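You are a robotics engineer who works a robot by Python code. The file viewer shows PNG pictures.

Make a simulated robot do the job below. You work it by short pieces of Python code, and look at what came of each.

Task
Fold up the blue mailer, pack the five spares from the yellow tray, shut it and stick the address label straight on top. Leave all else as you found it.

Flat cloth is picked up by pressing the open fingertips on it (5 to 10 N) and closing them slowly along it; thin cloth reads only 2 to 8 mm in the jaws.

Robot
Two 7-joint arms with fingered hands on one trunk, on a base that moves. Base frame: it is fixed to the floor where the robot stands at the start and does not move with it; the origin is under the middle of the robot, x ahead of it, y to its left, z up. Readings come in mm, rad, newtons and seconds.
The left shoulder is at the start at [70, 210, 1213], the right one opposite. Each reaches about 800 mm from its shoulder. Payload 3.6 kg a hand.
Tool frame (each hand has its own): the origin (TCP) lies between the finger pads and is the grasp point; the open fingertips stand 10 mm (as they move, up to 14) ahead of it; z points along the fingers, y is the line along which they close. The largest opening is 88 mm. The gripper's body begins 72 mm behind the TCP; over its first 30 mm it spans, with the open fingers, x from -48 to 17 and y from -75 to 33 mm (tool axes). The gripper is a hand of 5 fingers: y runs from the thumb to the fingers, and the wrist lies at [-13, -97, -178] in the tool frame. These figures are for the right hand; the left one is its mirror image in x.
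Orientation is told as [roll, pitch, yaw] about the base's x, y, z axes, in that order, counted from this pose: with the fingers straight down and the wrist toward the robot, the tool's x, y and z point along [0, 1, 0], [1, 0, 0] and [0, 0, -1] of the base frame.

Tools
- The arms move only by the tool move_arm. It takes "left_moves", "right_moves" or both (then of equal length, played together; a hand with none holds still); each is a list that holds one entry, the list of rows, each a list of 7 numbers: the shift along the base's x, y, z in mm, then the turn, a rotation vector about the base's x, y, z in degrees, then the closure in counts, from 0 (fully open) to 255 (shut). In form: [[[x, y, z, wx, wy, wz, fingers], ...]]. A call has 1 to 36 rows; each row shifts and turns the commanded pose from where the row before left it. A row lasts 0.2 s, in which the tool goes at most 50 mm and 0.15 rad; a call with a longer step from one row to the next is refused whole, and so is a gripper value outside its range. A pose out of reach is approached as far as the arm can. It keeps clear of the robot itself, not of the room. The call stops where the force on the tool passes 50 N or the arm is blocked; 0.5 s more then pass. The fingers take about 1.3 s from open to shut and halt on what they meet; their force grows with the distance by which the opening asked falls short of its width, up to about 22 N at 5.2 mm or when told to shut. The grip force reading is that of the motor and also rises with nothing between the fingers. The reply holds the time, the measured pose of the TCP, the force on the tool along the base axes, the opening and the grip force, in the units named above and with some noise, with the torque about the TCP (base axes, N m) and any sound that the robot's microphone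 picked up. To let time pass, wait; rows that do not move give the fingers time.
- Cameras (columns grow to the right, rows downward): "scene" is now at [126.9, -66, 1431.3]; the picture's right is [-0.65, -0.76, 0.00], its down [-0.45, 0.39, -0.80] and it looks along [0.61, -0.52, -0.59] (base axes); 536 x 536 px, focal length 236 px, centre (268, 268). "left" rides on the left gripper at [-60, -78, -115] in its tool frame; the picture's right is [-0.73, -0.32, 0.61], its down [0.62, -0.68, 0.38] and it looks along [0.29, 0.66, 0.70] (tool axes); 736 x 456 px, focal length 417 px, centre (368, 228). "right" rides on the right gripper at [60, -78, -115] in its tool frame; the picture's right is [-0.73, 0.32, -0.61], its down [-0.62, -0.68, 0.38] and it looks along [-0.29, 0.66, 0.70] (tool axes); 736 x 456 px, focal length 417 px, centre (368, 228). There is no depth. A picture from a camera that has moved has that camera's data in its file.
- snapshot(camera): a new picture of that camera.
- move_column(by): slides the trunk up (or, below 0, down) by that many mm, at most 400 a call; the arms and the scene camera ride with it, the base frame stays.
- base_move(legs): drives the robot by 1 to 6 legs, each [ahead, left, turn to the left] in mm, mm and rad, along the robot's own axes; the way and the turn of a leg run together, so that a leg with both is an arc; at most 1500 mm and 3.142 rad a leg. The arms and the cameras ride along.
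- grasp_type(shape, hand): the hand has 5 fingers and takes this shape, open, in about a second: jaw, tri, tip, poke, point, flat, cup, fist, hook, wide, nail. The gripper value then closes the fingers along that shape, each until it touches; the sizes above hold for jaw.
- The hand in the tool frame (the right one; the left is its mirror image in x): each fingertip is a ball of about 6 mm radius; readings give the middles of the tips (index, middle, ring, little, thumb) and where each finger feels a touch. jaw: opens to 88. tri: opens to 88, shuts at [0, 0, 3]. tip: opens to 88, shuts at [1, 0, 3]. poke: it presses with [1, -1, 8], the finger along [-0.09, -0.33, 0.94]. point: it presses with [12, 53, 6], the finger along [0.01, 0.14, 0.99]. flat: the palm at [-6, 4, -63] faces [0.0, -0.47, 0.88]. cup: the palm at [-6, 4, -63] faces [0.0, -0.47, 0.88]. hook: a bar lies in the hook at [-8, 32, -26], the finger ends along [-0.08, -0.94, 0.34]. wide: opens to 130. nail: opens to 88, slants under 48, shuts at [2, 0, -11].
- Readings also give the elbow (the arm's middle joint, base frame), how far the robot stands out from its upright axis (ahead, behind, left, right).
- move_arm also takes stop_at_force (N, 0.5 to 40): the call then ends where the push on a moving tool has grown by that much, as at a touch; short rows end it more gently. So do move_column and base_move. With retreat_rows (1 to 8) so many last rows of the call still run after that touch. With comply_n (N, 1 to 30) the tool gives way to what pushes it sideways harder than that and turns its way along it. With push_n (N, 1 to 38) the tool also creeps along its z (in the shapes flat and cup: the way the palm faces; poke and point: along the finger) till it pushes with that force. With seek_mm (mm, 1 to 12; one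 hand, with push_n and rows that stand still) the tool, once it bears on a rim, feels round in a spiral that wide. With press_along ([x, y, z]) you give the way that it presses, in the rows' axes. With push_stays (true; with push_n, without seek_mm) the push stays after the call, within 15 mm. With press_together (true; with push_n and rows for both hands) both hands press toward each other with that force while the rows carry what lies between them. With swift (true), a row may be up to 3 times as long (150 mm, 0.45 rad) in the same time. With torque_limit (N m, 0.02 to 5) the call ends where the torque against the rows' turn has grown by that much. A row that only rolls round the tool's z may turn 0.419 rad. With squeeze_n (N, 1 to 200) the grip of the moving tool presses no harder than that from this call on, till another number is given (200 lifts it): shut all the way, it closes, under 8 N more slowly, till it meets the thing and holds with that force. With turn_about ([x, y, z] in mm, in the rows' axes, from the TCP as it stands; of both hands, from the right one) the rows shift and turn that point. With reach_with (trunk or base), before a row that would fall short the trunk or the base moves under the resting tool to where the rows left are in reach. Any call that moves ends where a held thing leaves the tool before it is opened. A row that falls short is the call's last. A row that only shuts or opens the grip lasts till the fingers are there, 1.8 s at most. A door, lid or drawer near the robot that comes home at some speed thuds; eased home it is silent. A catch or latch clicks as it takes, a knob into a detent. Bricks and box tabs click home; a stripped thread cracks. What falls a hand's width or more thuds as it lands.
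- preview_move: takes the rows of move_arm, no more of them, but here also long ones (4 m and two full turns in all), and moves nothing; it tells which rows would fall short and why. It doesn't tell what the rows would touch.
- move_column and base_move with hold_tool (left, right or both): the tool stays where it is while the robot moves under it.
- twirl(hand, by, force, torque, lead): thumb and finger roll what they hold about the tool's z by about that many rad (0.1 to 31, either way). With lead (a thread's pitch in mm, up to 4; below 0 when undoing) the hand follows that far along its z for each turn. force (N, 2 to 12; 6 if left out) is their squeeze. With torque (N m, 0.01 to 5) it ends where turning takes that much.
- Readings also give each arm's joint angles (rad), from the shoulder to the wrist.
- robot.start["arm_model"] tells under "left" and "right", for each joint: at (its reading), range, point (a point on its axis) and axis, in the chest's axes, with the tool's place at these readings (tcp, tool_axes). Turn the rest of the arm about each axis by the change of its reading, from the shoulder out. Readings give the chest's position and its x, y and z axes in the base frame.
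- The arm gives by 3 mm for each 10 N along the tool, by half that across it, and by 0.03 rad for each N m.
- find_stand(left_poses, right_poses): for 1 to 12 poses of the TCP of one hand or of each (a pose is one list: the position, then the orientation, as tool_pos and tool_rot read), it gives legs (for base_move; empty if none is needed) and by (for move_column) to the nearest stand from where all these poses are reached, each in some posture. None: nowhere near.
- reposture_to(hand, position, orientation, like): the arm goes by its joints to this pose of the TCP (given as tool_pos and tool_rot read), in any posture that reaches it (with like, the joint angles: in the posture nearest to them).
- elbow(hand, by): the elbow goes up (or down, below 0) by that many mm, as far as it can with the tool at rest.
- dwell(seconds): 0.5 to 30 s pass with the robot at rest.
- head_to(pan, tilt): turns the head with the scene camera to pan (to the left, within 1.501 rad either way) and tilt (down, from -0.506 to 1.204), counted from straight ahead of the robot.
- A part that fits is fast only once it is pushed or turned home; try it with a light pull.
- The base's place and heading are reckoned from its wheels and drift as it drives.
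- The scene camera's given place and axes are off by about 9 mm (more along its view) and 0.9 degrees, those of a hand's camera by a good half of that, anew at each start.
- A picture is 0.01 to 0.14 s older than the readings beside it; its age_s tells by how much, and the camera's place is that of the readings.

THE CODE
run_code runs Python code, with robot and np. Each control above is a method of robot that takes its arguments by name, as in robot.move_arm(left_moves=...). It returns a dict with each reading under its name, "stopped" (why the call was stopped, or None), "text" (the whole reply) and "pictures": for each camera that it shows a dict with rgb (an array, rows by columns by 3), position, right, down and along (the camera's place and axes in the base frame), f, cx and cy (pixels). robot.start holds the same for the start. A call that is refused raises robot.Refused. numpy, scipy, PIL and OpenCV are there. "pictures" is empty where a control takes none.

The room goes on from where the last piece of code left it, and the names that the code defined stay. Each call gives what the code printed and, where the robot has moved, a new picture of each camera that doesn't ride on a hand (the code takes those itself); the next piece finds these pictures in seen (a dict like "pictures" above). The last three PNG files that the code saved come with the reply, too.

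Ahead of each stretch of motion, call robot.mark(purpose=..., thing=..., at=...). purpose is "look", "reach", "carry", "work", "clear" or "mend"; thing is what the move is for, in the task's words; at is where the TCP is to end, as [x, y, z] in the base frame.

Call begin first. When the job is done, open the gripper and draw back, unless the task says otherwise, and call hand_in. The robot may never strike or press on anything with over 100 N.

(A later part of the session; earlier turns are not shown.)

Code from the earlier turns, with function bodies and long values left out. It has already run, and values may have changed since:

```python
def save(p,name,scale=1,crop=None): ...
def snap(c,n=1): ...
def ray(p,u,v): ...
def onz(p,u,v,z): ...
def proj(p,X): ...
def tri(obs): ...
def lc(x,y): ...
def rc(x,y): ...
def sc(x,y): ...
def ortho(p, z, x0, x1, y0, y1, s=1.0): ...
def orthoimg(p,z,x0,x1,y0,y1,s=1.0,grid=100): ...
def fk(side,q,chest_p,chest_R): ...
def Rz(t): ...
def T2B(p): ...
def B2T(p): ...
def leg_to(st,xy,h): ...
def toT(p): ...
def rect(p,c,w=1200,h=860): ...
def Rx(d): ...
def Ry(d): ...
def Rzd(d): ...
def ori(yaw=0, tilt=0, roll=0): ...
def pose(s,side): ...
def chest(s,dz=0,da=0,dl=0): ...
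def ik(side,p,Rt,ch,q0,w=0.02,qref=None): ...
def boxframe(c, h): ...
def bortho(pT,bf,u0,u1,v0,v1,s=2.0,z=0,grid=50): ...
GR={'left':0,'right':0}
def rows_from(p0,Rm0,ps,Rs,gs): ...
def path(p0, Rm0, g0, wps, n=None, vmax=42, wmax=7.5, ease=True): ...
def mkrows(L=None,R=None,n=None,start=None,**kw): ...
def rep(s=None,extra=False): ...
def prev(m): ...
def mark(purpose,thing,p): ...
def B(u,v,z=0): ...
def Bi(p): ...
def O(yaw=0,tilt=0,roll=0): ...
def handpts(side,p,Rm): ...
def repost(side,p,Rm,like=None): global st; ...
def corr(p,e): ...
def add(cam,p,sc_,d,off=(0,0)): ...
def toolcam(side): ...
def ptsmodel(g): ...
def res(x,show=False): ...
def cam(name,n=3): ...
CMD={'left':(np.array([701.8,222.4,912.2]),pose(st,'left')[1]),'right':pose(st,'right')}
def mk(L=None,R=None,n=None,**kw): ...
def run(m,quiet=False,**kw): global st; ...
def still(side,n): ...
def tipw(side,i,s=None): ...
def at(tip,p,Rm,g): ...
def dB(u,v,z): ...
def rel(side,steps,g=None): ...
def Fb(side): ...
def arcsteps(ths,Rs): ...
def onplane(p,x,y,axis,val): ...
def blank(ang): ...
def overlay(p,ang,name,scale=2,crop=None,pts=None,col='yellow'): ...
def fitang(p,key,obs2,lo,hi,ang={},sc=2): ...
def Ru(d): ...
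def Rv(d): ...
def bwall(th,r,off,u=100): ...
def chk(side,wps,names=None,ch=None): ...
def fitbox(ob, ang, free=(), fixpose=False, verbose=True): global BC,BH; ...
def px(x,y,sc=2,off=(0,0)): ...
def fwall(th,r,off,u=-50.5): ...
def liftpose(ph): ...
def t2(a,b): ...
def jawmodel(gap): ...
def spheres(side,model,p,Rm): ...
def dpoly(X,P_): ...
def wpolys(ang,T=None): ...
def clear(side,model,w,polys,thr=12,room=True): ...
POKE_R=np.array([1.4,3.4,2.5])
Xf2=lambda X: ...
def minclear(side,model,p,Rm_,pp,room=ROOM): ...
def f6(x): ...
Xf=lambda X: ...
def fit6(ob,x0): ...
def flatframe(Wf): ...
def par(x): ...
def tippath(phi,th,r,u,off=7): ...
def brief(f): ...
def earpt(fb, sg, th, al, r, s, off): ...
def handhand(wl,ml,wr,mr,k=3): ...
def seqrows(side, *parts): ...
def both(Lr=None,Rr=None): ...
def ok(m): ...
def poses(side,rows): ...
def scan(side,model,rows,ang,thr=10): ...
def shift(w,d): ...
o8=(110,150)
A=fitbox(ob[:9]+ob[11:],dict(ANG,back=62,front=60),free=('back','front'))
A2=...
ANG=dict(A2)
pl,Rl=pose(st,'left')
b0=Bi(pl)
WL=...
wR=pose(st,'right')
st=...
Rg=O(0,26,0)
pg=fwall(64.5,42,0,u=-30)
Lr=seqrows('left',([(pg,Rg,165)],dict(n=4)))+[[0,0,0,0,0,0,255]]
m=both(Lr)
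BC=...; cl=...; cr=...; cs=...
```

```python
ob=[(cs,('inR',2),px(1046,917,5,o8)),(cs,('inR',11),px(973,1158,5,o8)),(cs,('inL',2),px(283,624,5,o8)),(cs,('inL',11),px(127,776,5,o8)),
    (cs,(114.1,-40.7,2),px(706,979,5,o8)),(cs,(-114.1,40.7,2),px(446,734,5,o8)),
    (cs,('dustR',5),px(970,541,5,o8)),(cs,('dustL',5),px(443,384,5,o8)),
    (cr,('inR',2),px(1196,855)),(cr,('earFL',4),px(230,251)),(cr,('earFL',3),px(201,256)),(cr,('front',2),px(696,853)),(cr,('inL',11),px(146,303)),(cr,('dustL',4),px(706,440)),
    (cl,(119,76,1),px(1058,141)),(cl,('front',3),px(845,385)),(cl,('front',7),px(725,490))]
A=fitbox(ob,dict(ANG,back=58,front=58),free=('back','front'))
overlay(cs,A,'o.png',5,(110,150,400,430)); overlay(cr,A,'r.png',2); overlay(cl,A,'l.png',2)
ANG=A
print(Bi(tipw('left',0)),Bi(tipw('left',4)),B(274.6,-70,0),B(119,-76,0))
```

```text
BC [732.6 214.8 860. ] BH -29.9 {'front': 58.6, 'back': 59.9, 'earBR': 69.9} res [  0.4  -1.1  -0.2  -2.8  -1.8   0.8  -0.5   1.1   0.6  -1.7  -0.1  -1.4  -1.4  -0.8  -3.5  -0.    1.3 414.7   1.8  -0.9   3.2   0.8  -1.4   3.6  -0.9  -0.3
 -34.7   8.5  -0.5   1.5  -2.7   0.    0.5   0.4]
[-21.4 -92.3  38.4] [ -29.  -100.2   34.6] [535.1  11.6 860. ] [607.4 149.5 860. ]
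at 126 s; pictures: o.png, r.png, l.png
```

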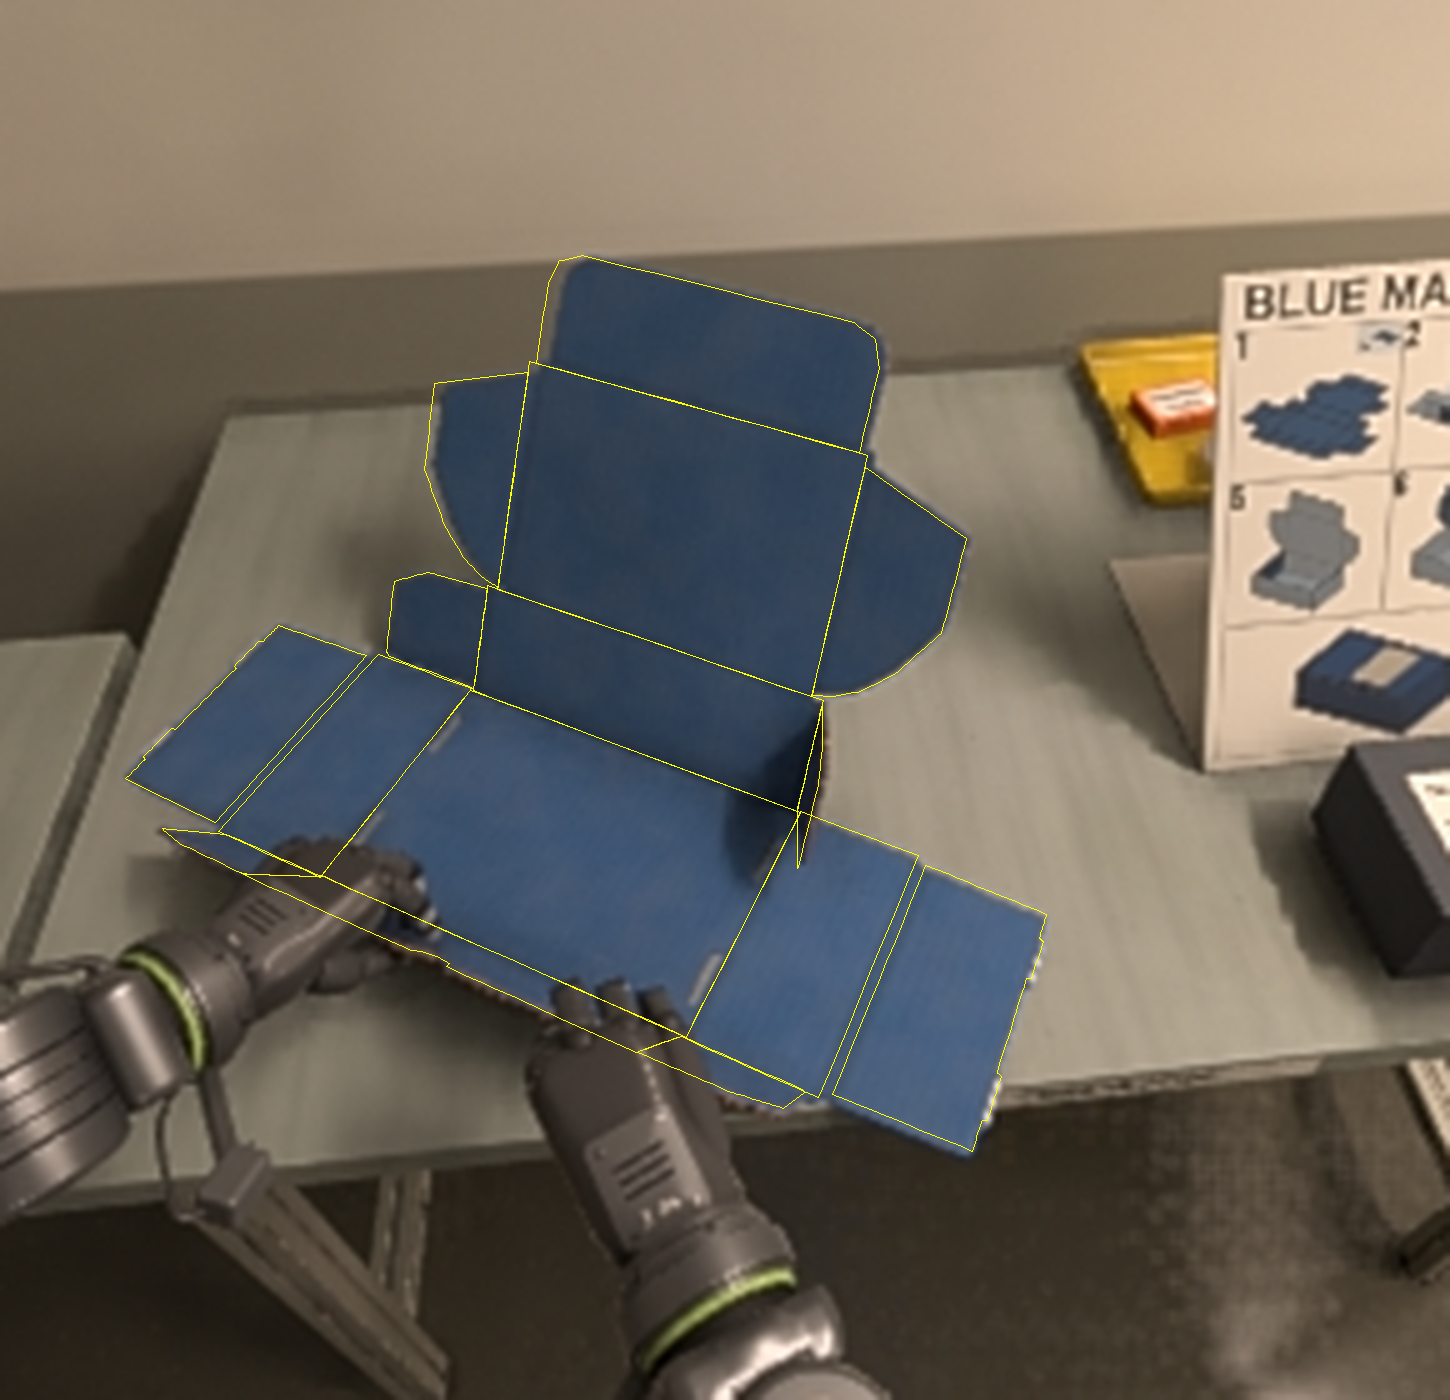

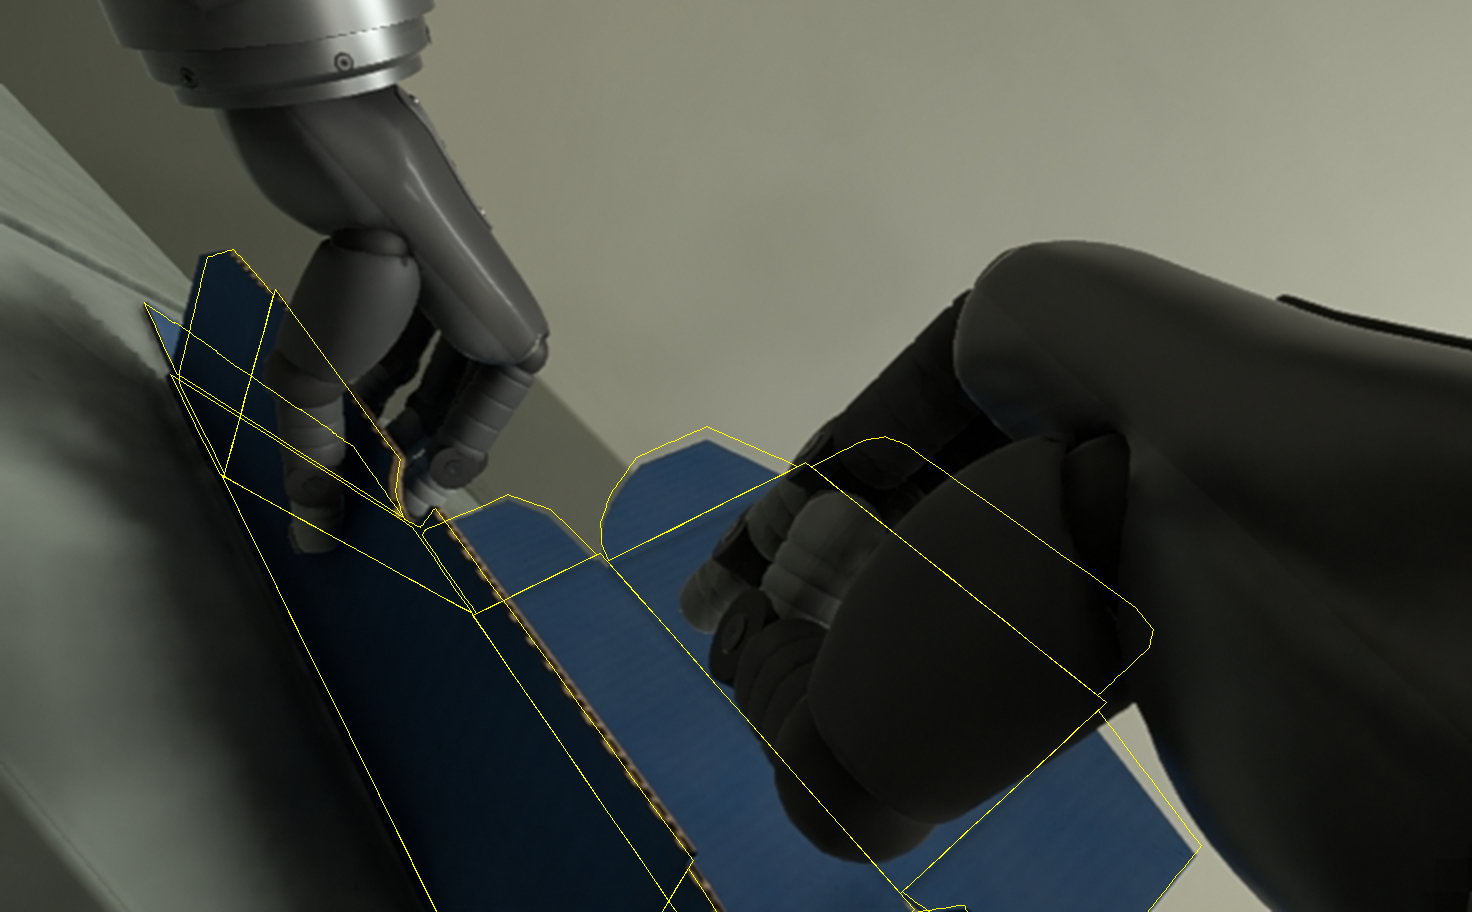

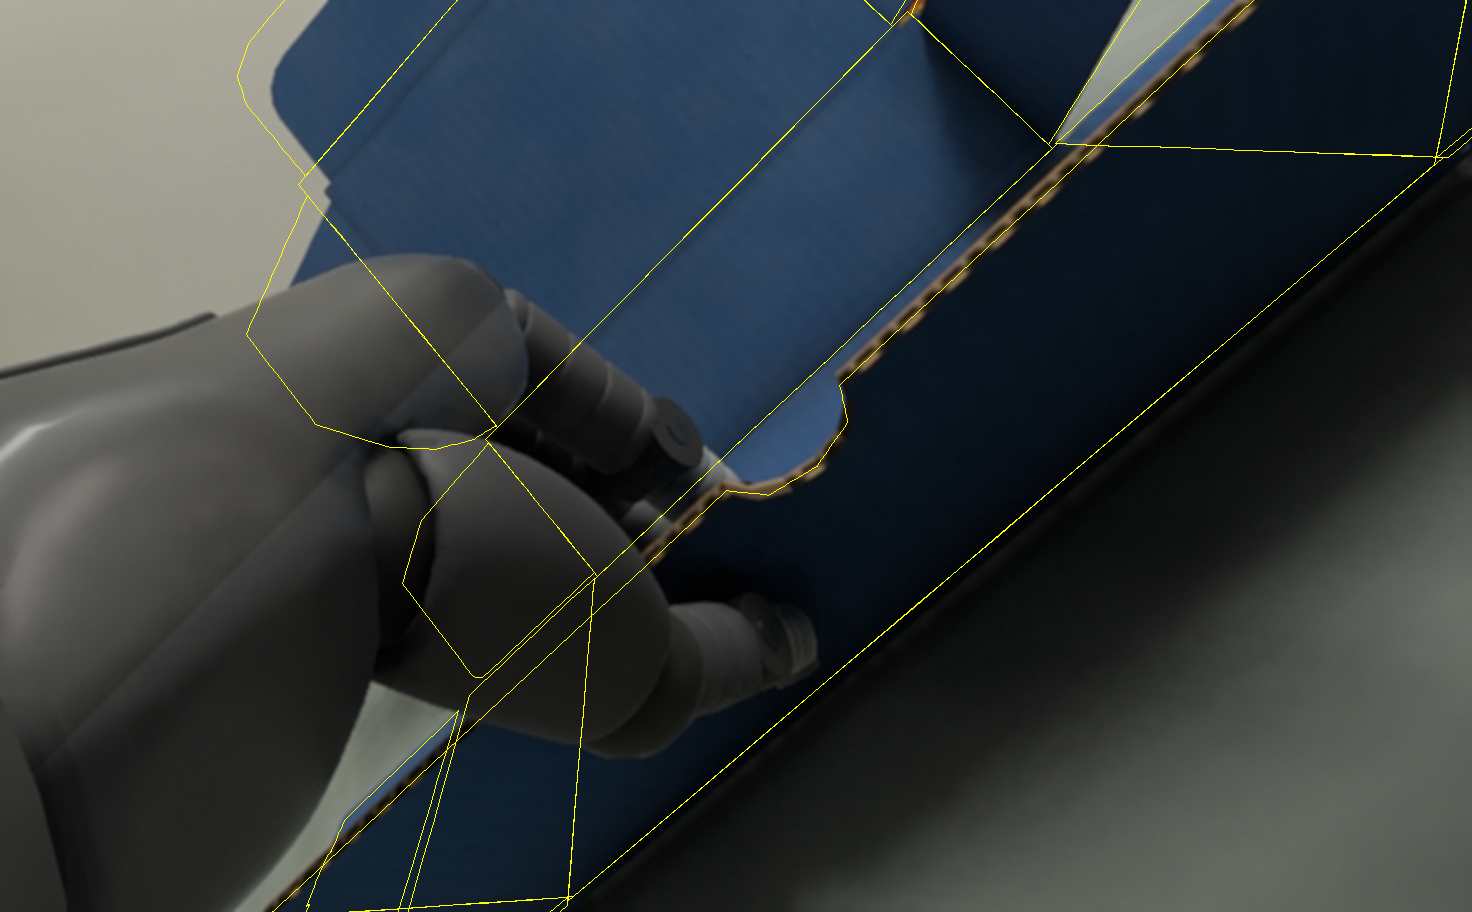

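```python
sh=np.array([-36.,20,0])
pl,Rl=CMD['left']; tipc=np.array([0,-2.5,2.5])
c0=Bi(pl+Rl@tipc); print(c0)
dyaw=-2
w0=(pl+sh,Rzd(dyaw)@Rl,255)
BC=BC+sh
WL=[]
for th_,pr in [(68,0.6),(78,1.7),(89,3.8)]:
    t=np.radians(th_); c=np.array([c0[0],-76+(c0[1]+76+20.3)-40.9*np.cos(t),c0[2]-35.5+40.9*np.sin(t)-pr])
    k=(th_-60)/29
    WL.append(at(tipc,B(*c),O(-9.5*(1-k)-2*k,26*(1-k),0),255))
Lr=seqrows('left',([w0],dict(n=5)),(WL,dict(n=7)))
WR=[at(POKE_R,B(160,-135,100),par([6,52,48]),0),at(POKE_R,B(190,-140,62),par([4,44,48]),0)]
Rr=seqrows('right',(WR,dict(n=9)))
scan('right','poke',Rr,dict(ANG,front=58),14)
m=both(Lr,Rr); chk('right',WR)
print([handhand(a,jawmodel(0),b,'poke',1) for a,b in zip(poses('left',m['left_moves'][0]),poses('right',m['right_moves'][0]))])
if ok(m):
    mark('work','front wall of the blue mailer (hold it upright)',WL[-1][0])
    run(m); print(Fb('left'))
    ANG['front']=89
    cs=cam('scene',3); overlay(cs,ANG,'o.png',5,(110,150,400,430))
    cl=cam('left',3); overlay(cl,ANG,'l.png',2)
    cr=cam('right',3); overlay(cr,ANG,'r.png',2)
```

```text
[-29.  -95.7  36.1]
r 0 tcp [496.6 160.4 959. ] [-0.29, 0.49, -1.13, 2.23, 1.62, 0.8, -1.8] err 0.0 m 0.29 j4 elb [ 205.3 -194.4  996.6] wr [315.2  76.7 994. ]
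r 1 tcp [477.  137.4 921. ] [-0.43, 0.46, -1.07, 2.11, 1.4, 0.88, -1.57] err 0.0 m 0.41 j4 elb [ 167.5 -184.7 1004.7] wr [286.5  78.5 958.5]
[[(98, 'cam', 'pip')], [(110, 'cam', 'dip')], [(123, 'cam', 'dip')], [(136, 'cam', 'dip')], [(146, 'cam', 'dip')], [(150, 'cam', 'dip')], [(152, 'cam', 'pip')], [(154, 'cam', 'pip')], [(156, 'cam', 'pip')], [(153, 'cam', 'pip')], [(152, 'cam', 'pip')], [(152, 'cam', 'pip')]]
12 rows: every row is in reach
  cmd-meas left [ 0.7 -0.9 -2.3]
  cmd-meas right [ 0.7 -0.2 -1.6]
t 129.3 stopped: None
  left [646.6 297.5 902.5] yaw -32.3 tilt 0.2 roll -0.0 F [-0.6  1.1  6.3] gap 0.0 gf 16.1 q [0.66, 1.0, -1.17, 2.09, 0.63, -0.89, 0.6]
  right [476.3 137.6 922.6] yaw 17.4 tilt 50.7 roll -4.5 F [-0.2  0.1  0. ] gap 0.1 gf 0.2 q [-0.31, 0.51, -1.21, 2.11, 1.48, 1.02, -1.61]
  > left_touch: [[-5.4, 0.3, 2.6], [9.7, -1.1, 4.4], [23.1, -2.7, 0.7], -, [0.3, -4.0, 2.1]]
  > left joints allow a turn about the tool's z of: [3.491, -0.698]
  > right joints allow a turn about the tool's z of: [1.047, -1.745]
[-0.6 -1.   6.3]
at 129 s; pictures: scene, o.png, l.png, r.png
```

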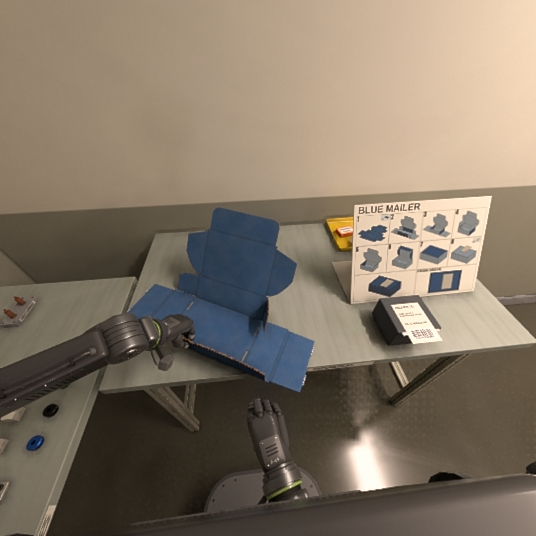

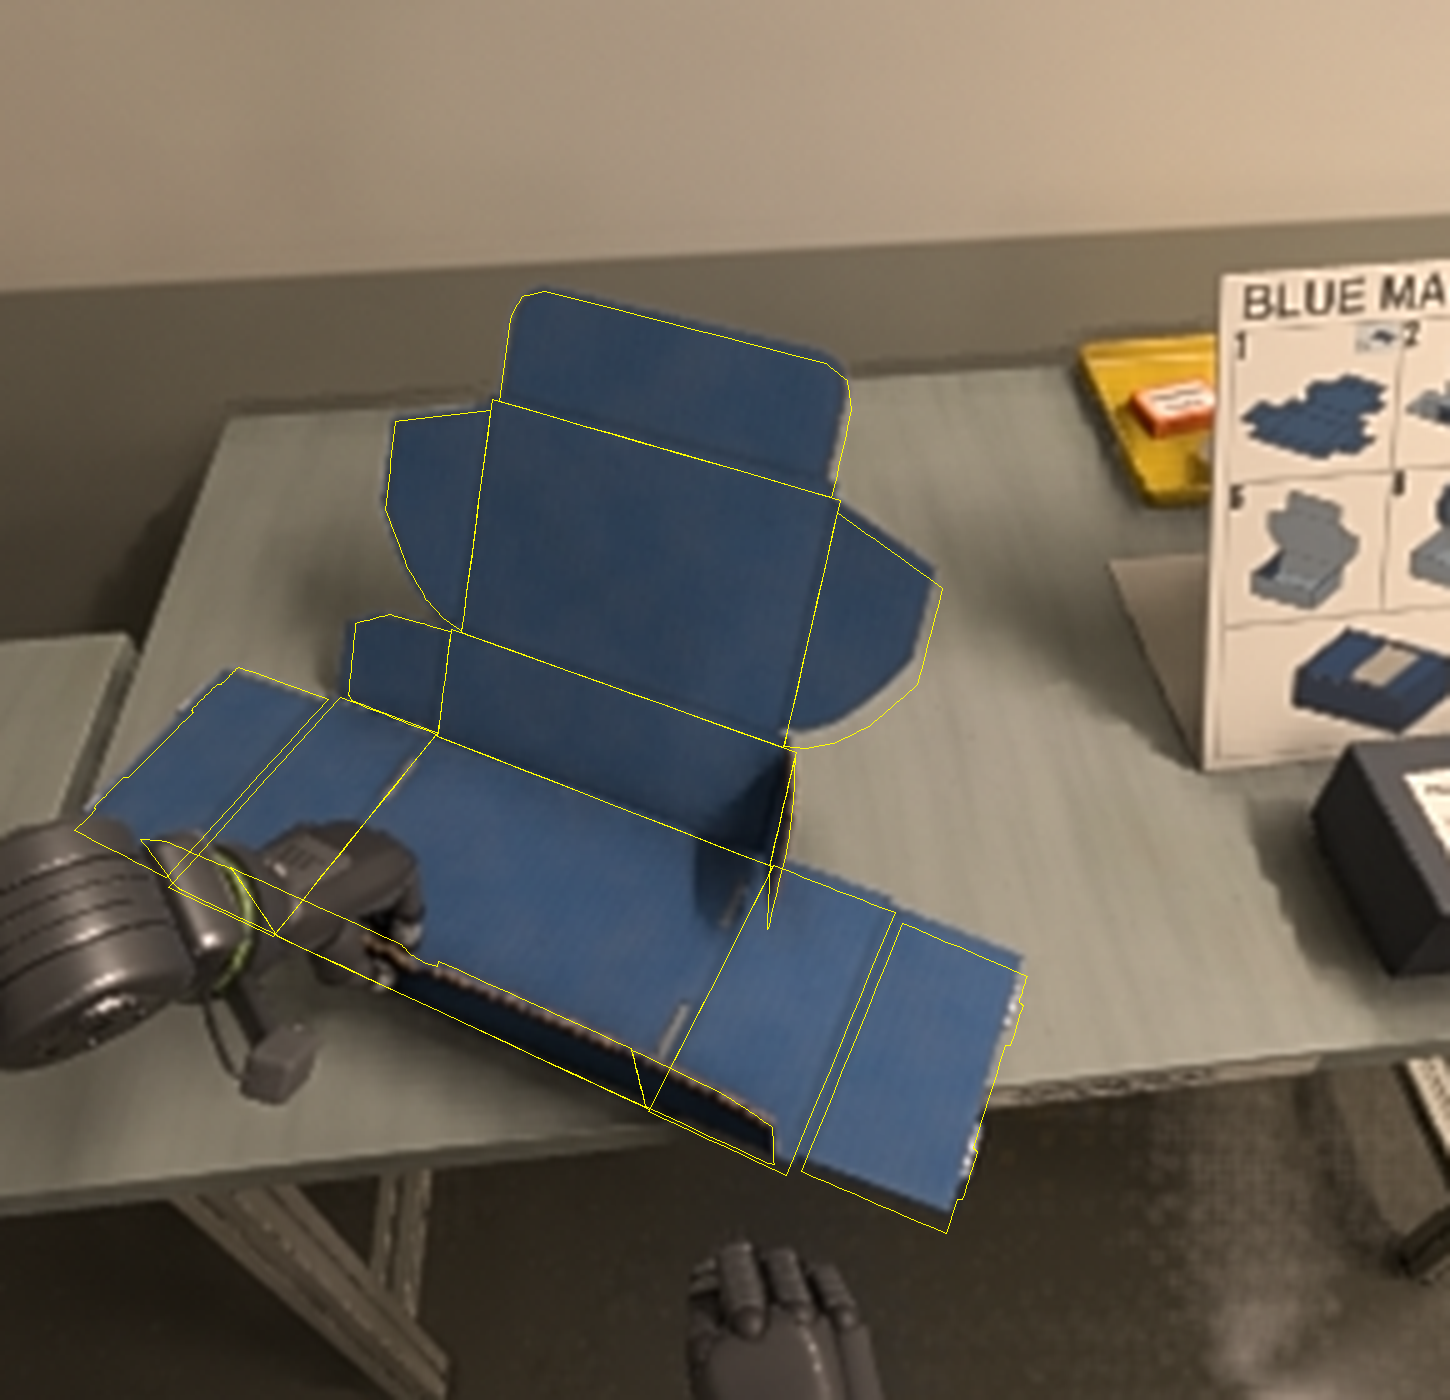

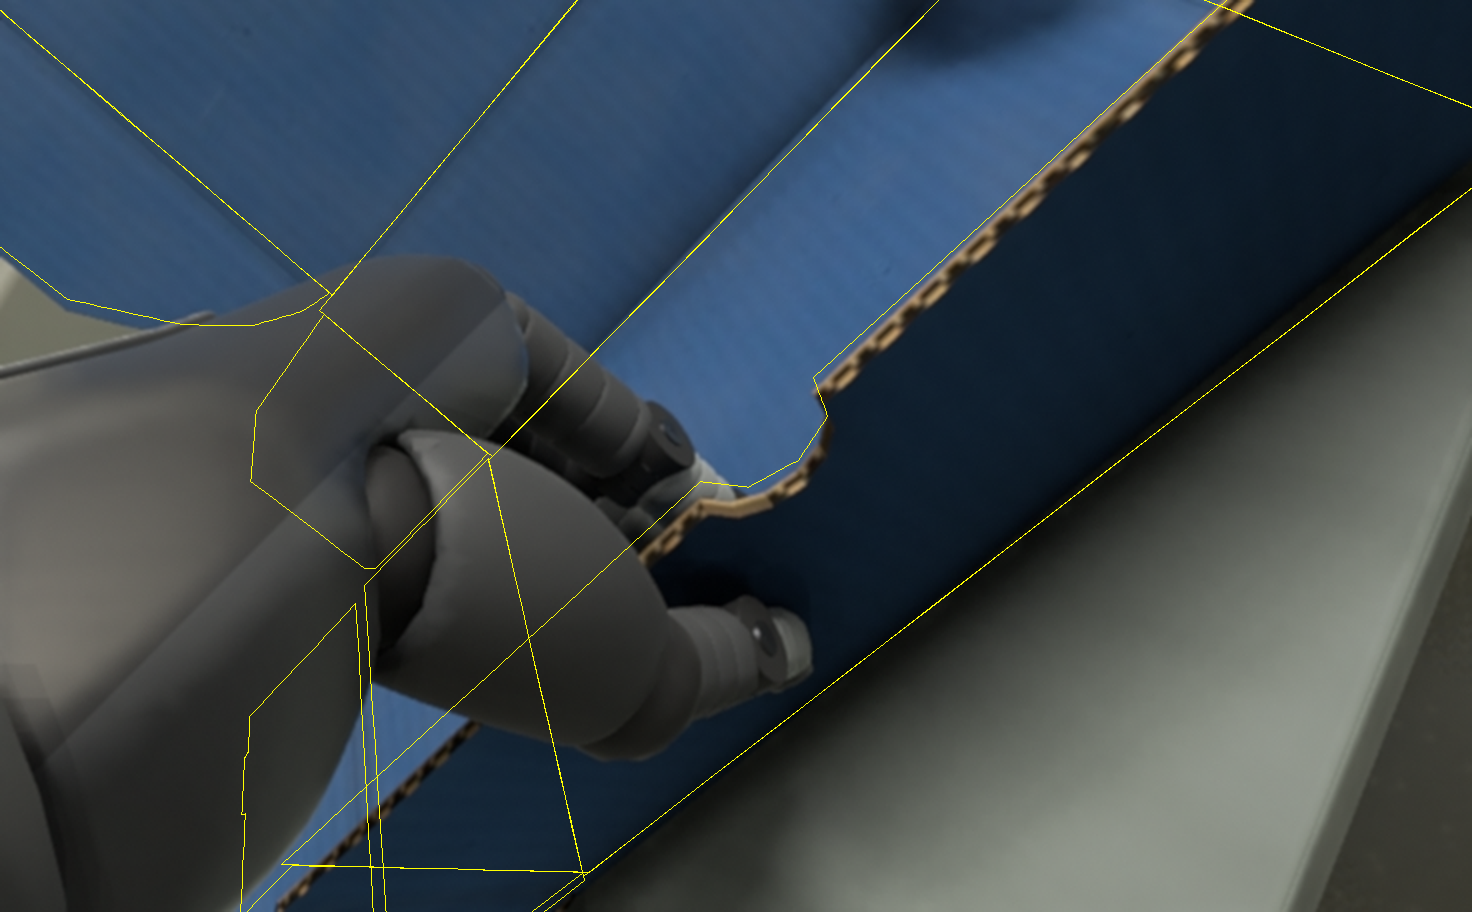

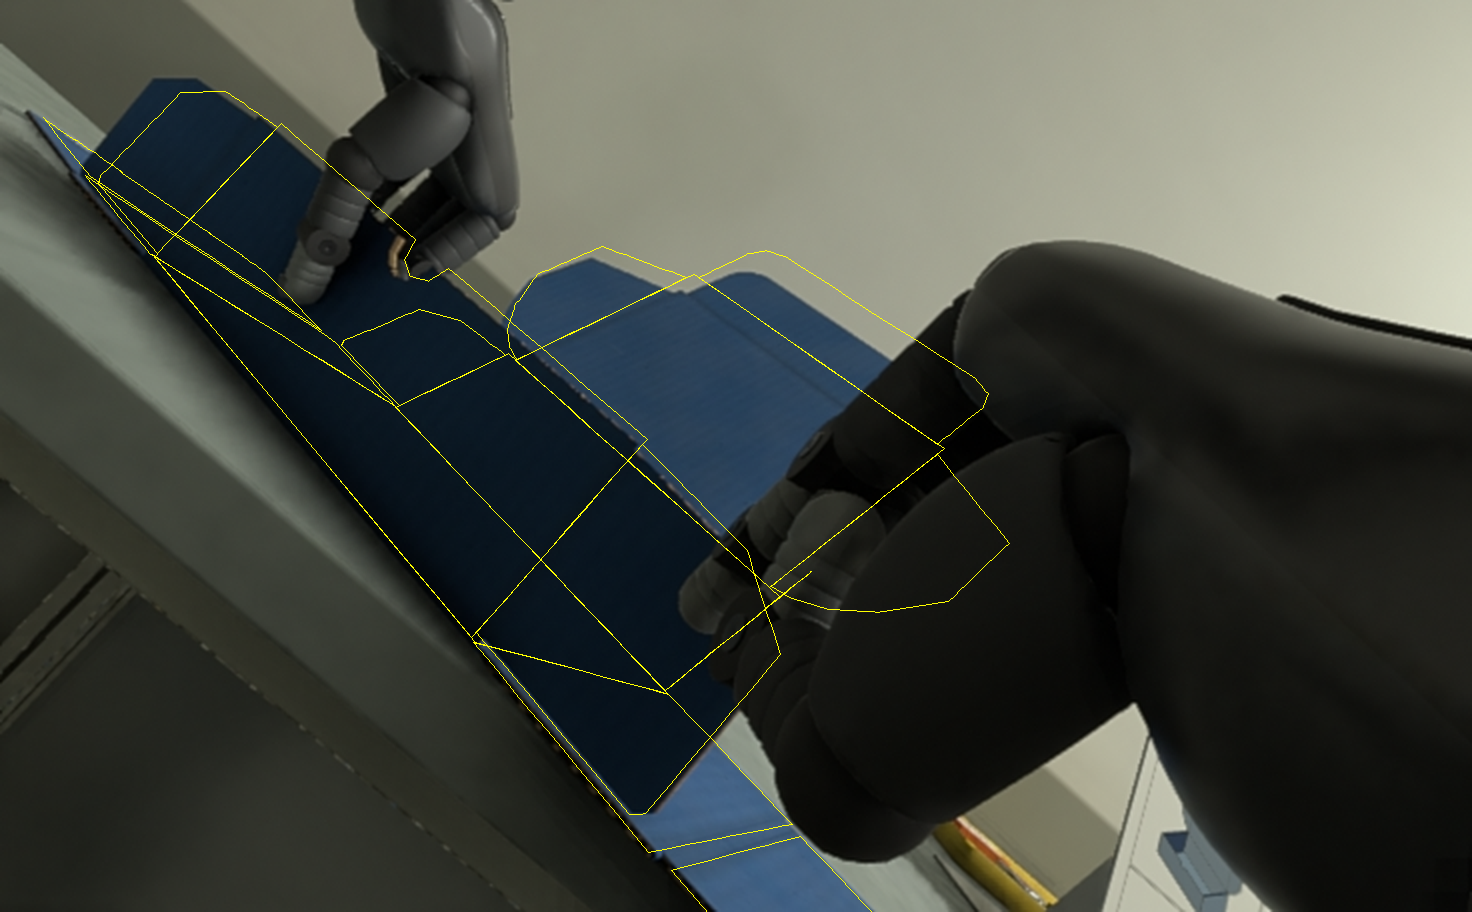

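```python
ob=[(cs,('inR',2),px(1023,957,5,o8)),(cs,('inR',11),px(950,1212,5,o8)),(cs,('inL',2),px(232,668,5,o8)),
    (cs,(114.1,-40.7,2),px(675,1030,5,o8)),(cs,(-114.1,40.7,2),px(401,781,5,o8)),
    (cs,('dustR',5),px(937,571,5,o8)),(cs,('dustL',5),px(390,417,5,o8)),
    (cr,('earFL',4),px(196,78)),(cr,('earFL',3),px(154,78)),(cr,('front',2),px(641,446)),(cr,('inL',11),px(27,111)),(cr,('dustL',4),px(592,259)),(cr,('outR',0),px(654,857)),(cr,('earFR',2),px(655,812)),
    (cl,('front',3),px(820,393)),(cl,('front',7),px(703,504))]
ob=[o_ for o_ in ob if not (o_[0] is cr and o_[1]==('dustL',4))]+[(cr,('dustL',5),px(592,259))]
A=fitbox(ob,dict(ANG,back=58,front=86),free=('back','front'))
overlay(cr,A,'r.png',2); ANG=A
print(Bi(tipw('left',0)),Bi(tipw('left',4)),B(274.6,-70,0),B(119,-76,0))
thf=89
seq=[(0,16,[4,40,50]),(3,7,[4,42,50]),(30,7,[4,54,48]),(60,7,[2,68,46]),(90,7,[-2,82,44]),(115,7,[-8,92,40]),(137,7,[-14,100,36])]
W=[]
wL=pose(st,'left')
for al,off,o_ in seq:
    pt_=earpt(-1,1,thf,al,32,57,off); w=at(POKE_R,B(*pt_),par(o_),0); W.append(w)
    print(al,np.round(pt_),clear('right','poke',w,wpolys(dict(ANG,front=thf,earFR=al)),12),handhand(wL,jawmodel(0),w,'poke',1))
chk('right',W)
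```

```text
BC [700.1 236.5 860. ] BH -28.0 {'front': 84.8, 'back': 55.2, 'earBR': 69.9} res [  -0.    -0.7    0.6   -1.1   -2.8    1.5    0.     0.2   -0.3   -1.1    0.1   -1.     2.4    1.1    6.5   -0.5    5.     0.7    2.3   -3.4    0.8   -1.7
  -85.1 -106.8   -0.1   -0.8    0.2    1.     2.    -0.7    0.5   -1.1]
[-23.6 -73.6  40.2] [-29.  -83.6  41.1] [509.3  27.  860. ] [577.1 167.2 860. ]
0 [174. -93.  33.] [(10, 'tip', 'earFR')] [(156, 'cam', 'mcp1')]
3 [174. -81.  33.] [(1, 'tip', 'earFR'), (5, 'pip2', 'earFR'), (8, 'dip', 'earFR'), (9, 'dip2', 'earFR'), (10, 'pip3', 'earFR')] [(159, 'cam', 'mcp1')]
30 [170. -54.  33.] [(1, 'tip', 'earFR'), (6, 'pip2', 'earFR'), (8, 'dip', 'earFR'), (12, 'pip3', 'earFR')] [(168, 'cam', 'mcp1')]
60 [152. -31.  34.] [(1, 'tip', 'earFR'), (7, 'dip', 'earFR'), (7, 'pip2', 'earFR')] [(166, 'dip1', 'tip')]
90 [124. -20.  34.] [(1, 'tip', 'earFR'), (6, 'dip', 'earFR'), (8, 'pip2', 'earFR'), (12, 'pip', 'earFR')] [(141, 'dip1', 'tip')]
115 [ 99. -22.  34.] [(1, 'tip', 'earFR'), (5, 'dip', 'earFR'), (10, 'pip2', 'earFR'), (11, 'pip', 'earFR')] [(114, 'pip1', 'pip2')]
137 [ 80. -33.  34.] [(1, 'tip', 'earFR'), (5, 'dip', 'earFR'), (12, 'pip', 'earFR')] [(90, 'pip1', 'pip2')]
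r 0 tcp [533.  124.2 891.6] [-0.3, 0.43, -1.0, 1.95, 1.42, 0.87, -1.43] err 0.0 m 0.55 j6 elb [ 202.4 -177.4  990.7] wr [339.4  71.8 921.4]
r 1 tcp [543.6 118.1 891.8] [-0.31, 0.44, -0.95, 1.96, 1.42, 0.78, -1.41] err 0.0 m 0.55 j4 elb [ 202.6 -182.5  992.6] wr [351.9  59.1 922. ]
r 2 tcp [569.5 108.9 892.4] [-0.21, 0.58, -0.9, 2.01, 1.58, 0.55, -1.41] err 0.0 m 0.51 j4 elb [ 235.1 -221.1 1004.5] wr [395.3  12.7 931.9]
r 3 tcp [599.6 113.4 893.1] [0.0, 0.69, -0.93, 1.97, 1.78, 0.29, -1.38] err 0.0 m 0.54 j4 elb [ 290.2 -249.4 1020.2] wr [456.5 -20.8 944.7]
r 4 tcp [623.3 132.1 893.4] [0.09, 0.62, -0.81, 1.86, 1.68, -0.13, -1.17] err 0.0 m 0.66 j4 elb [ 316.9 -233.2 1012.8] wr [521.8 -32.6 954.4]
r 5 tcp [633.5 154.9 893.5] [0.19, 0.52, -0.76, 1.73, 1.68, -0.44, -1.08] err 0.0 m 0.78 j4 elb [ 346.9 -208.2 1005.4] wr [571.1 -24.8 963.9]
r 6 tcp [633.7 176.7 893.3] [0.27, 0.42, -0.72, 1.61, 1.7, -0.68, -1.05] err 0.0 m 0.73 j6 elb [ 370.3 -179.8 1000. ] wr [606.6 -10.4 966.8]
at 129 s; pictures: r.png
```

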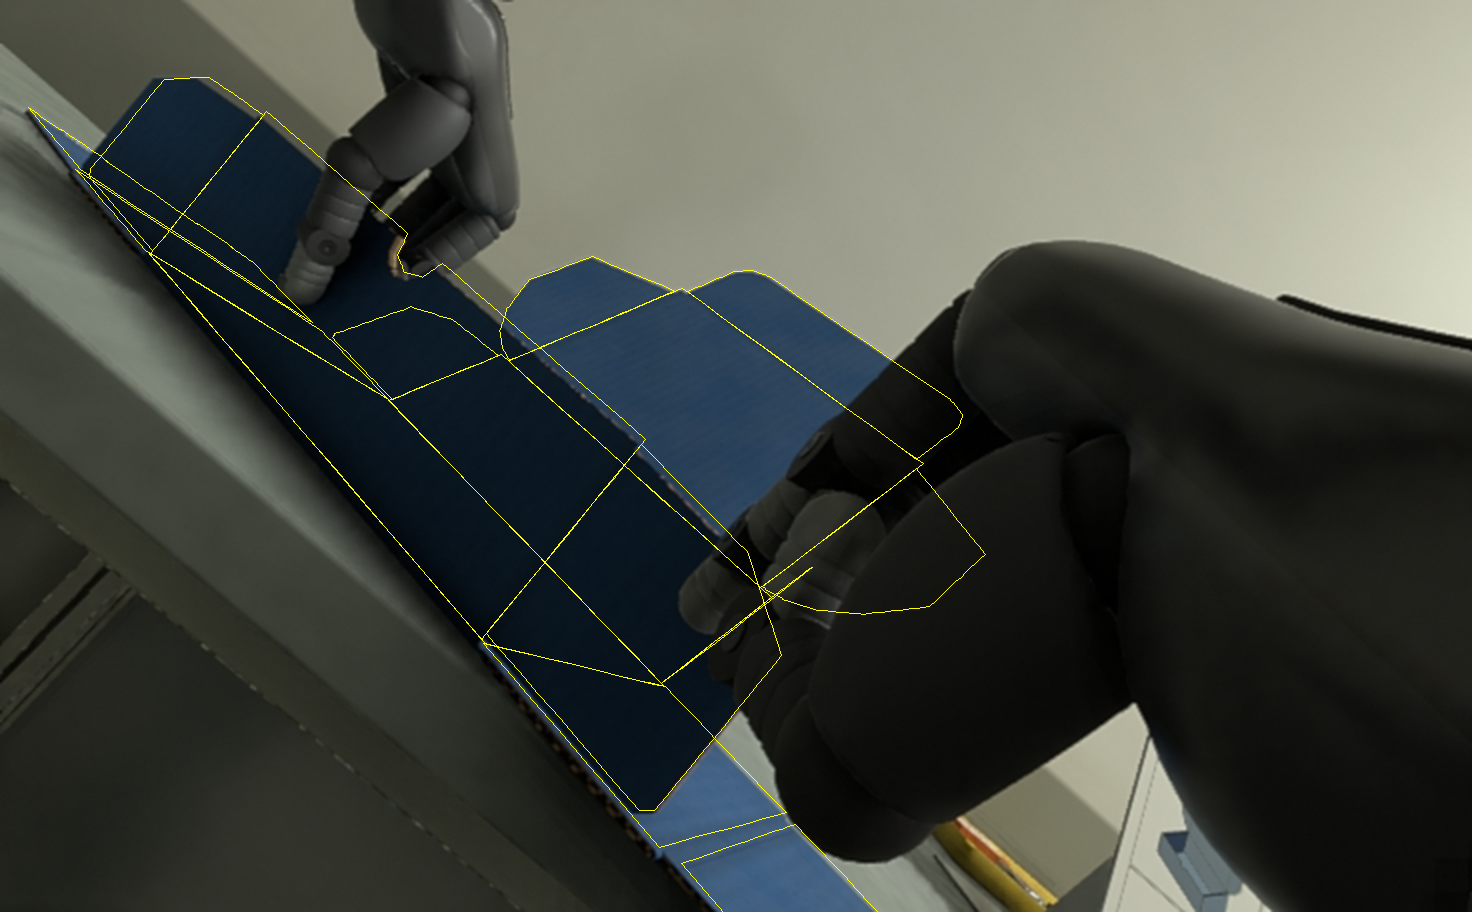

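```python
thf=87.5
seq=[(0,15,[4,40,50]),(3,7,[4,42,50]),(30,7,[4,54,48]),(60,7,[2,68,46]),(90,7,[-2,82,44]),(115,7,[-8,92,40]),(139,7,[-14,100,36])]
W=[at(POKE_R,B(*earpt(-1,1,thf,al,32,57,off)),par(o_),0) for al,off,o_ in seq]
Rr=seqrows('right',(W,dict(vmax=20)))
pl,Rl=CMD['left']
Lr=seqrows('left',([(pl+dB(0,3,-2.8),Rzd(2)@Rl,255)],dict(n=3)))
m=both(Lr,Rr)
if ok(m):
    mark('work','right front ear of the blue mailer',W[-1][0])
    run(m,squeeze_n=22); print(Fb('left'),Fb('right'))
    ANG.update(front=thf,earFR=135)
    cs=cam('scene',3); overlay(cs,ANG,'o.png',5,(110,150,400,430))
    cr=cam('right',3); overlay(cr,ANG,'r.png',2)
```

```text
13 rows: every row is in reach
  cmd-meas left [ 0.4  1.5 -4.3]
  cmd-meas right [ 0.3  2.7 -1. ]
t 132.5 stopped: None
  left [649.5 293.7 901.7] yaw -29.9 tilt 0.1 roll 0.1 F [-1.2  1.2 12.4] gap 0.0 gf 22.4 q [0.65, 0.99, -1.16, 2.08, 0.59, -0.92, 0.65]
  right [632.2 176.3 895.3] yaw 61.2 tilt 37.3 roll 17.5 F [ 0.3 -1.2 -1.2] gap 0.1 gf 0.0 q [0.37, 0.52, -0.91, 1.64, 1.84, -0.53, -1.08]
  > left_touch: [[-4.8, -1.2, 2.7], [8.4, -1.0, 1.8], [22.8, -3.2, 1.8], -, [0.2, -3.7, 2.1]]
  > right_touch: [[4.2, 1.4, 8.6], -, -, -, -]
  > left joints allow a turn about the tool's z of: [3.491, -0.698]
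  > right joints allow a turn about the tool's z of: [0.175, -2.618]
[-0.5 -1.6 12.4] [ 0.9  0.8 -1.2]
at 133 s; pictures: scene, o.png, r.png
```

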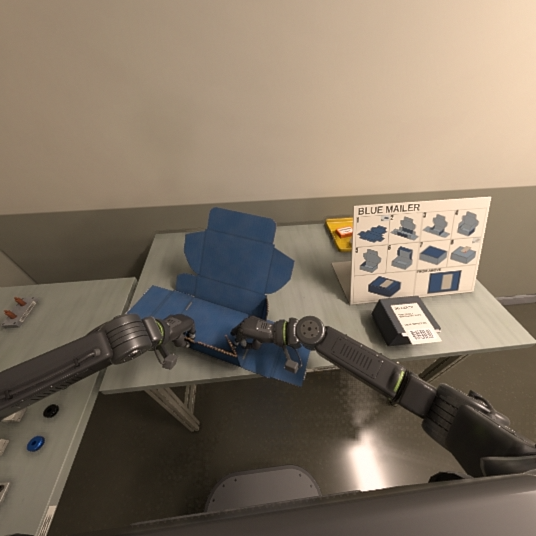

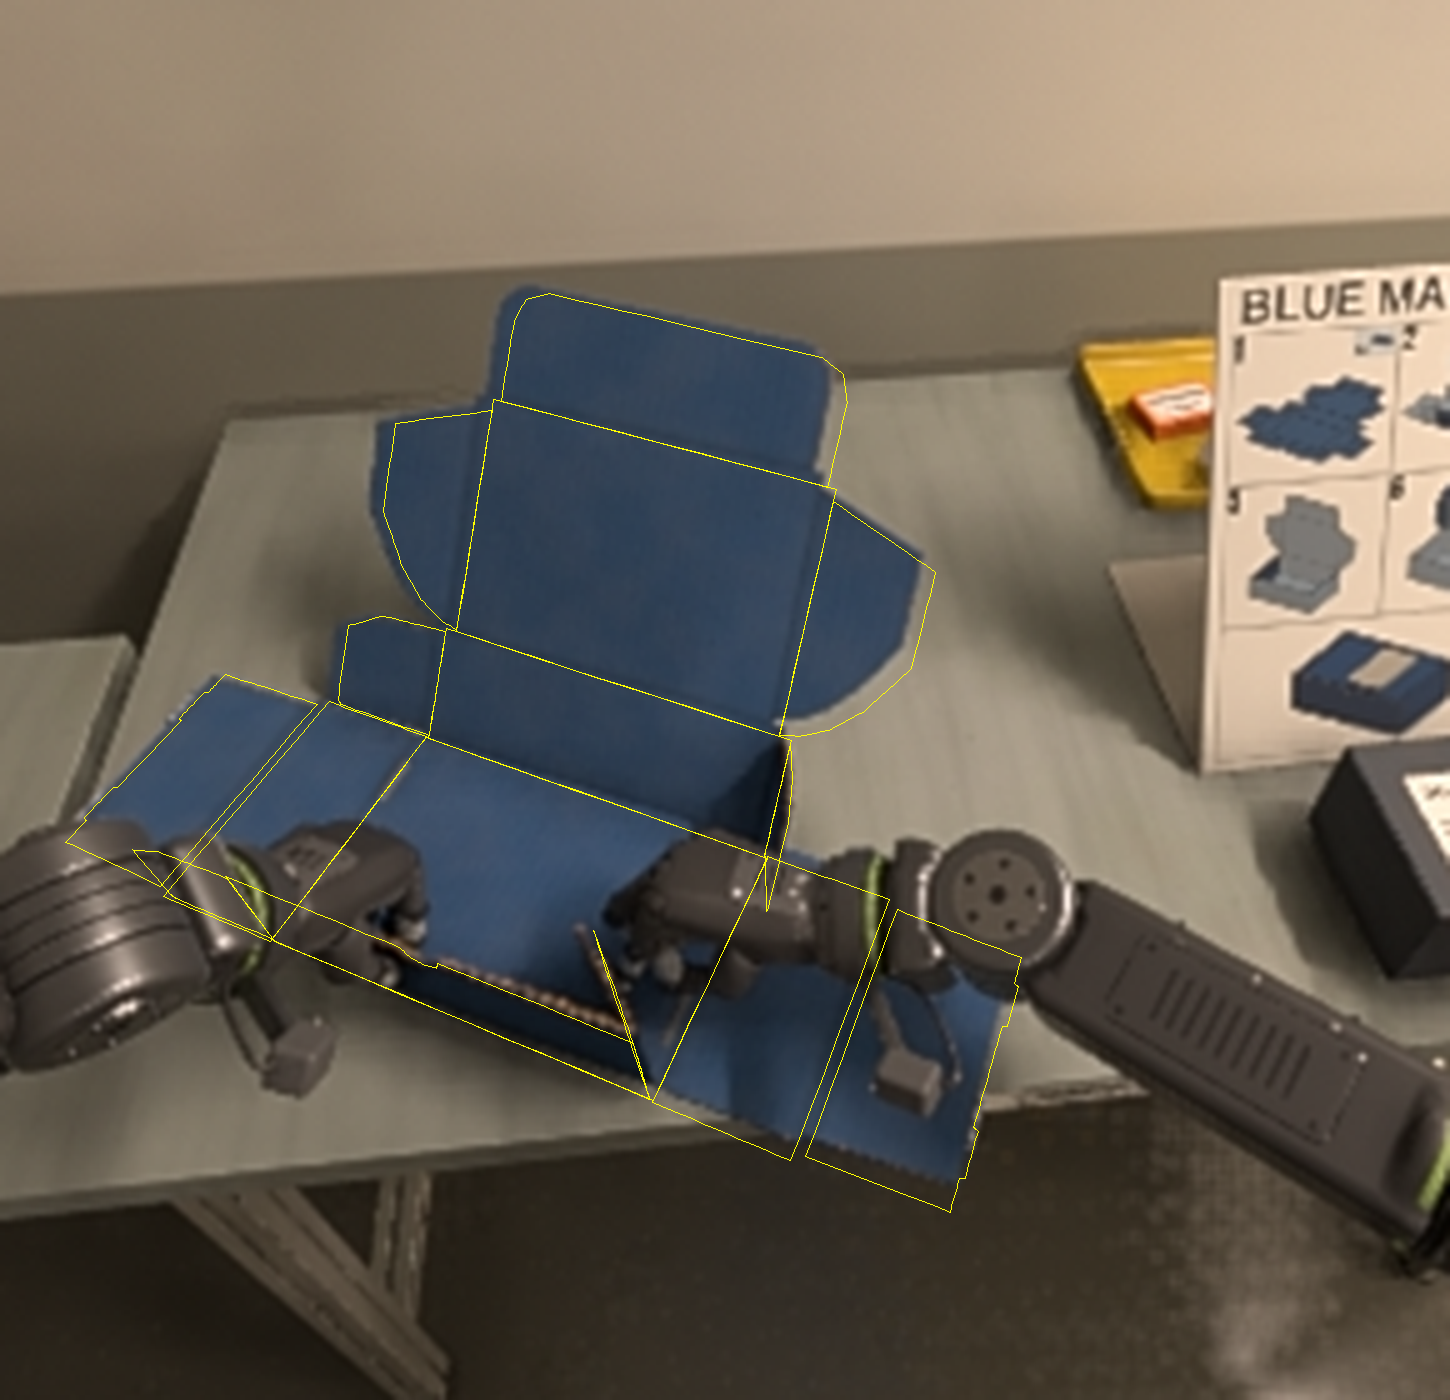

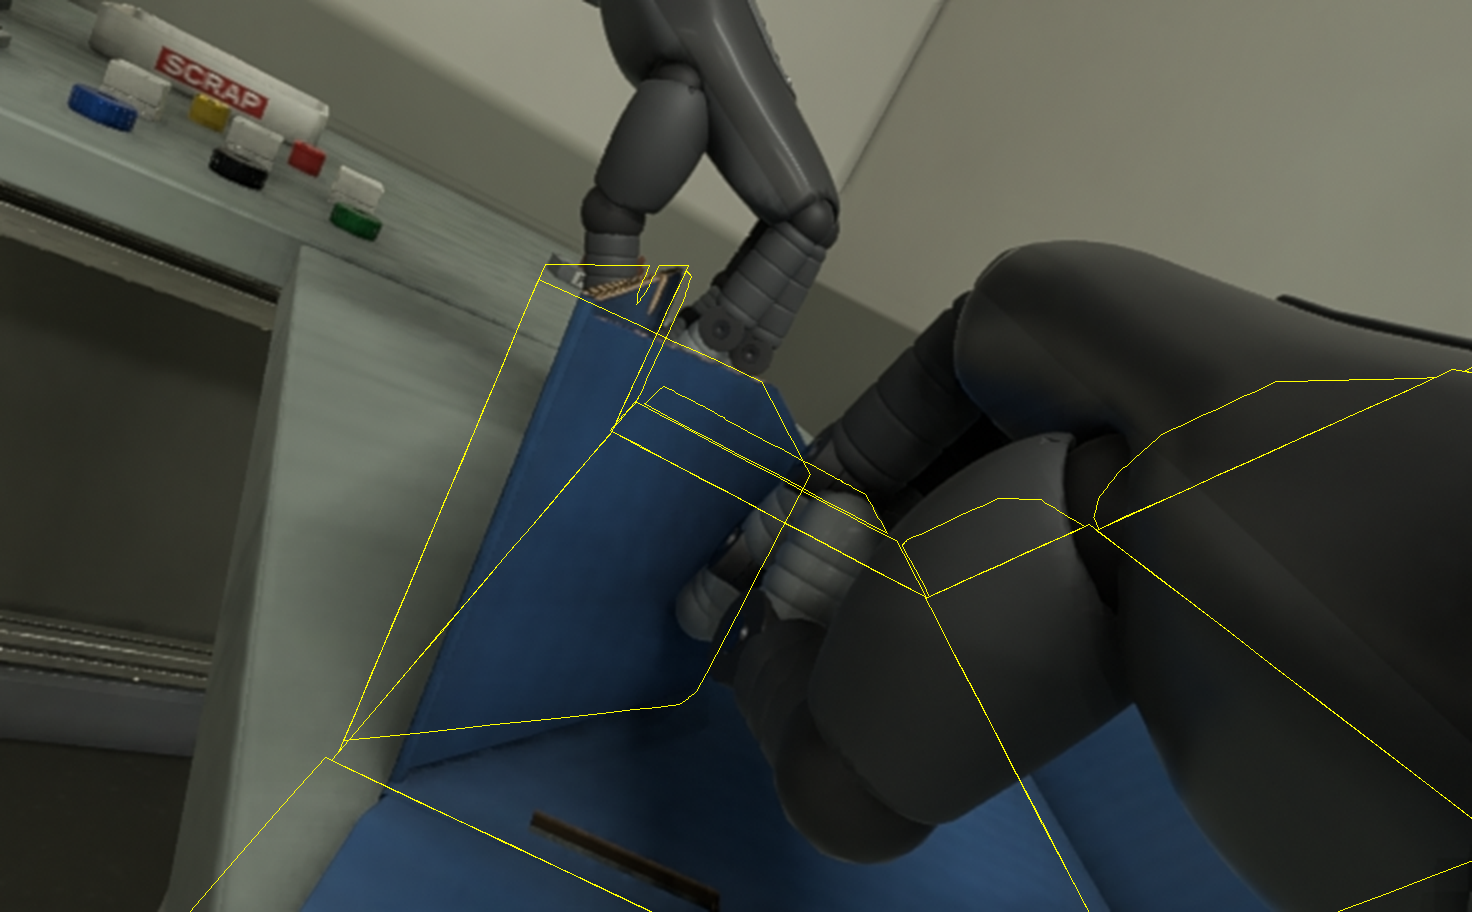

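```python
ob=[(cs,('inR',11),px(954,1183,5,o8)),(cs,('inL',2),px(217,677,5,o8)),
    (cs,(-114.1,40.7,2),px(391,783,5,o8)),(cs,('earFR',3),px(581,927,5,o8)),
    (cs,('dustR',5),px(921,552,5,o8)),(cs,('dustL',5),px(377,423,5,o8)),
    (cr,('earFR',5),px(580,303)),(cr,('earFR',0),px(398,778)),(cr,('earFR',4),px(770,384)),(cr,(114.1,-40.7,2),px(626,862)),(cr,('outR',0),px(365,815))]
A=fitbox(ob,dict(ANG,back=55,front=86,earFR=140),free=('back','front','earFR'))
overlay(cr,A,'r.png',2); overlay(cs,A,'o.png',5,(110,150,400,430)); ANG=A
t=Bi(tipw('right',0)); print(t,np.degrees(np.arctan2(t[1]+76+2,t[0]-117)),Bi(tipw('left',0)),Bi(tipw('left',4)),B(274.6,-70,0))
```

```text
BC [704.4 235.8 860. ] BH -25.6 {'front': 85.2, 'back': 56.1, 'earBR': 69.9, 'earFR': 140.8} res [  3.3  -1.1  -1.8   1.7   1.8  -0.9   1.5   0.    1.4   1.2  -0.    0.1   0.1   1.6  -0.5  -0.6   0.1  -2.6  -1.5   2.6   7.6 -10.3]
[ 84.5 -42.2  33.7] 132.25755052734254 [-23.7 -72.9  38.2] [-28.7 -81.7  39.6] [522.8  18.2 860. ]
at 133 s; pictures: r.png, o.png
```

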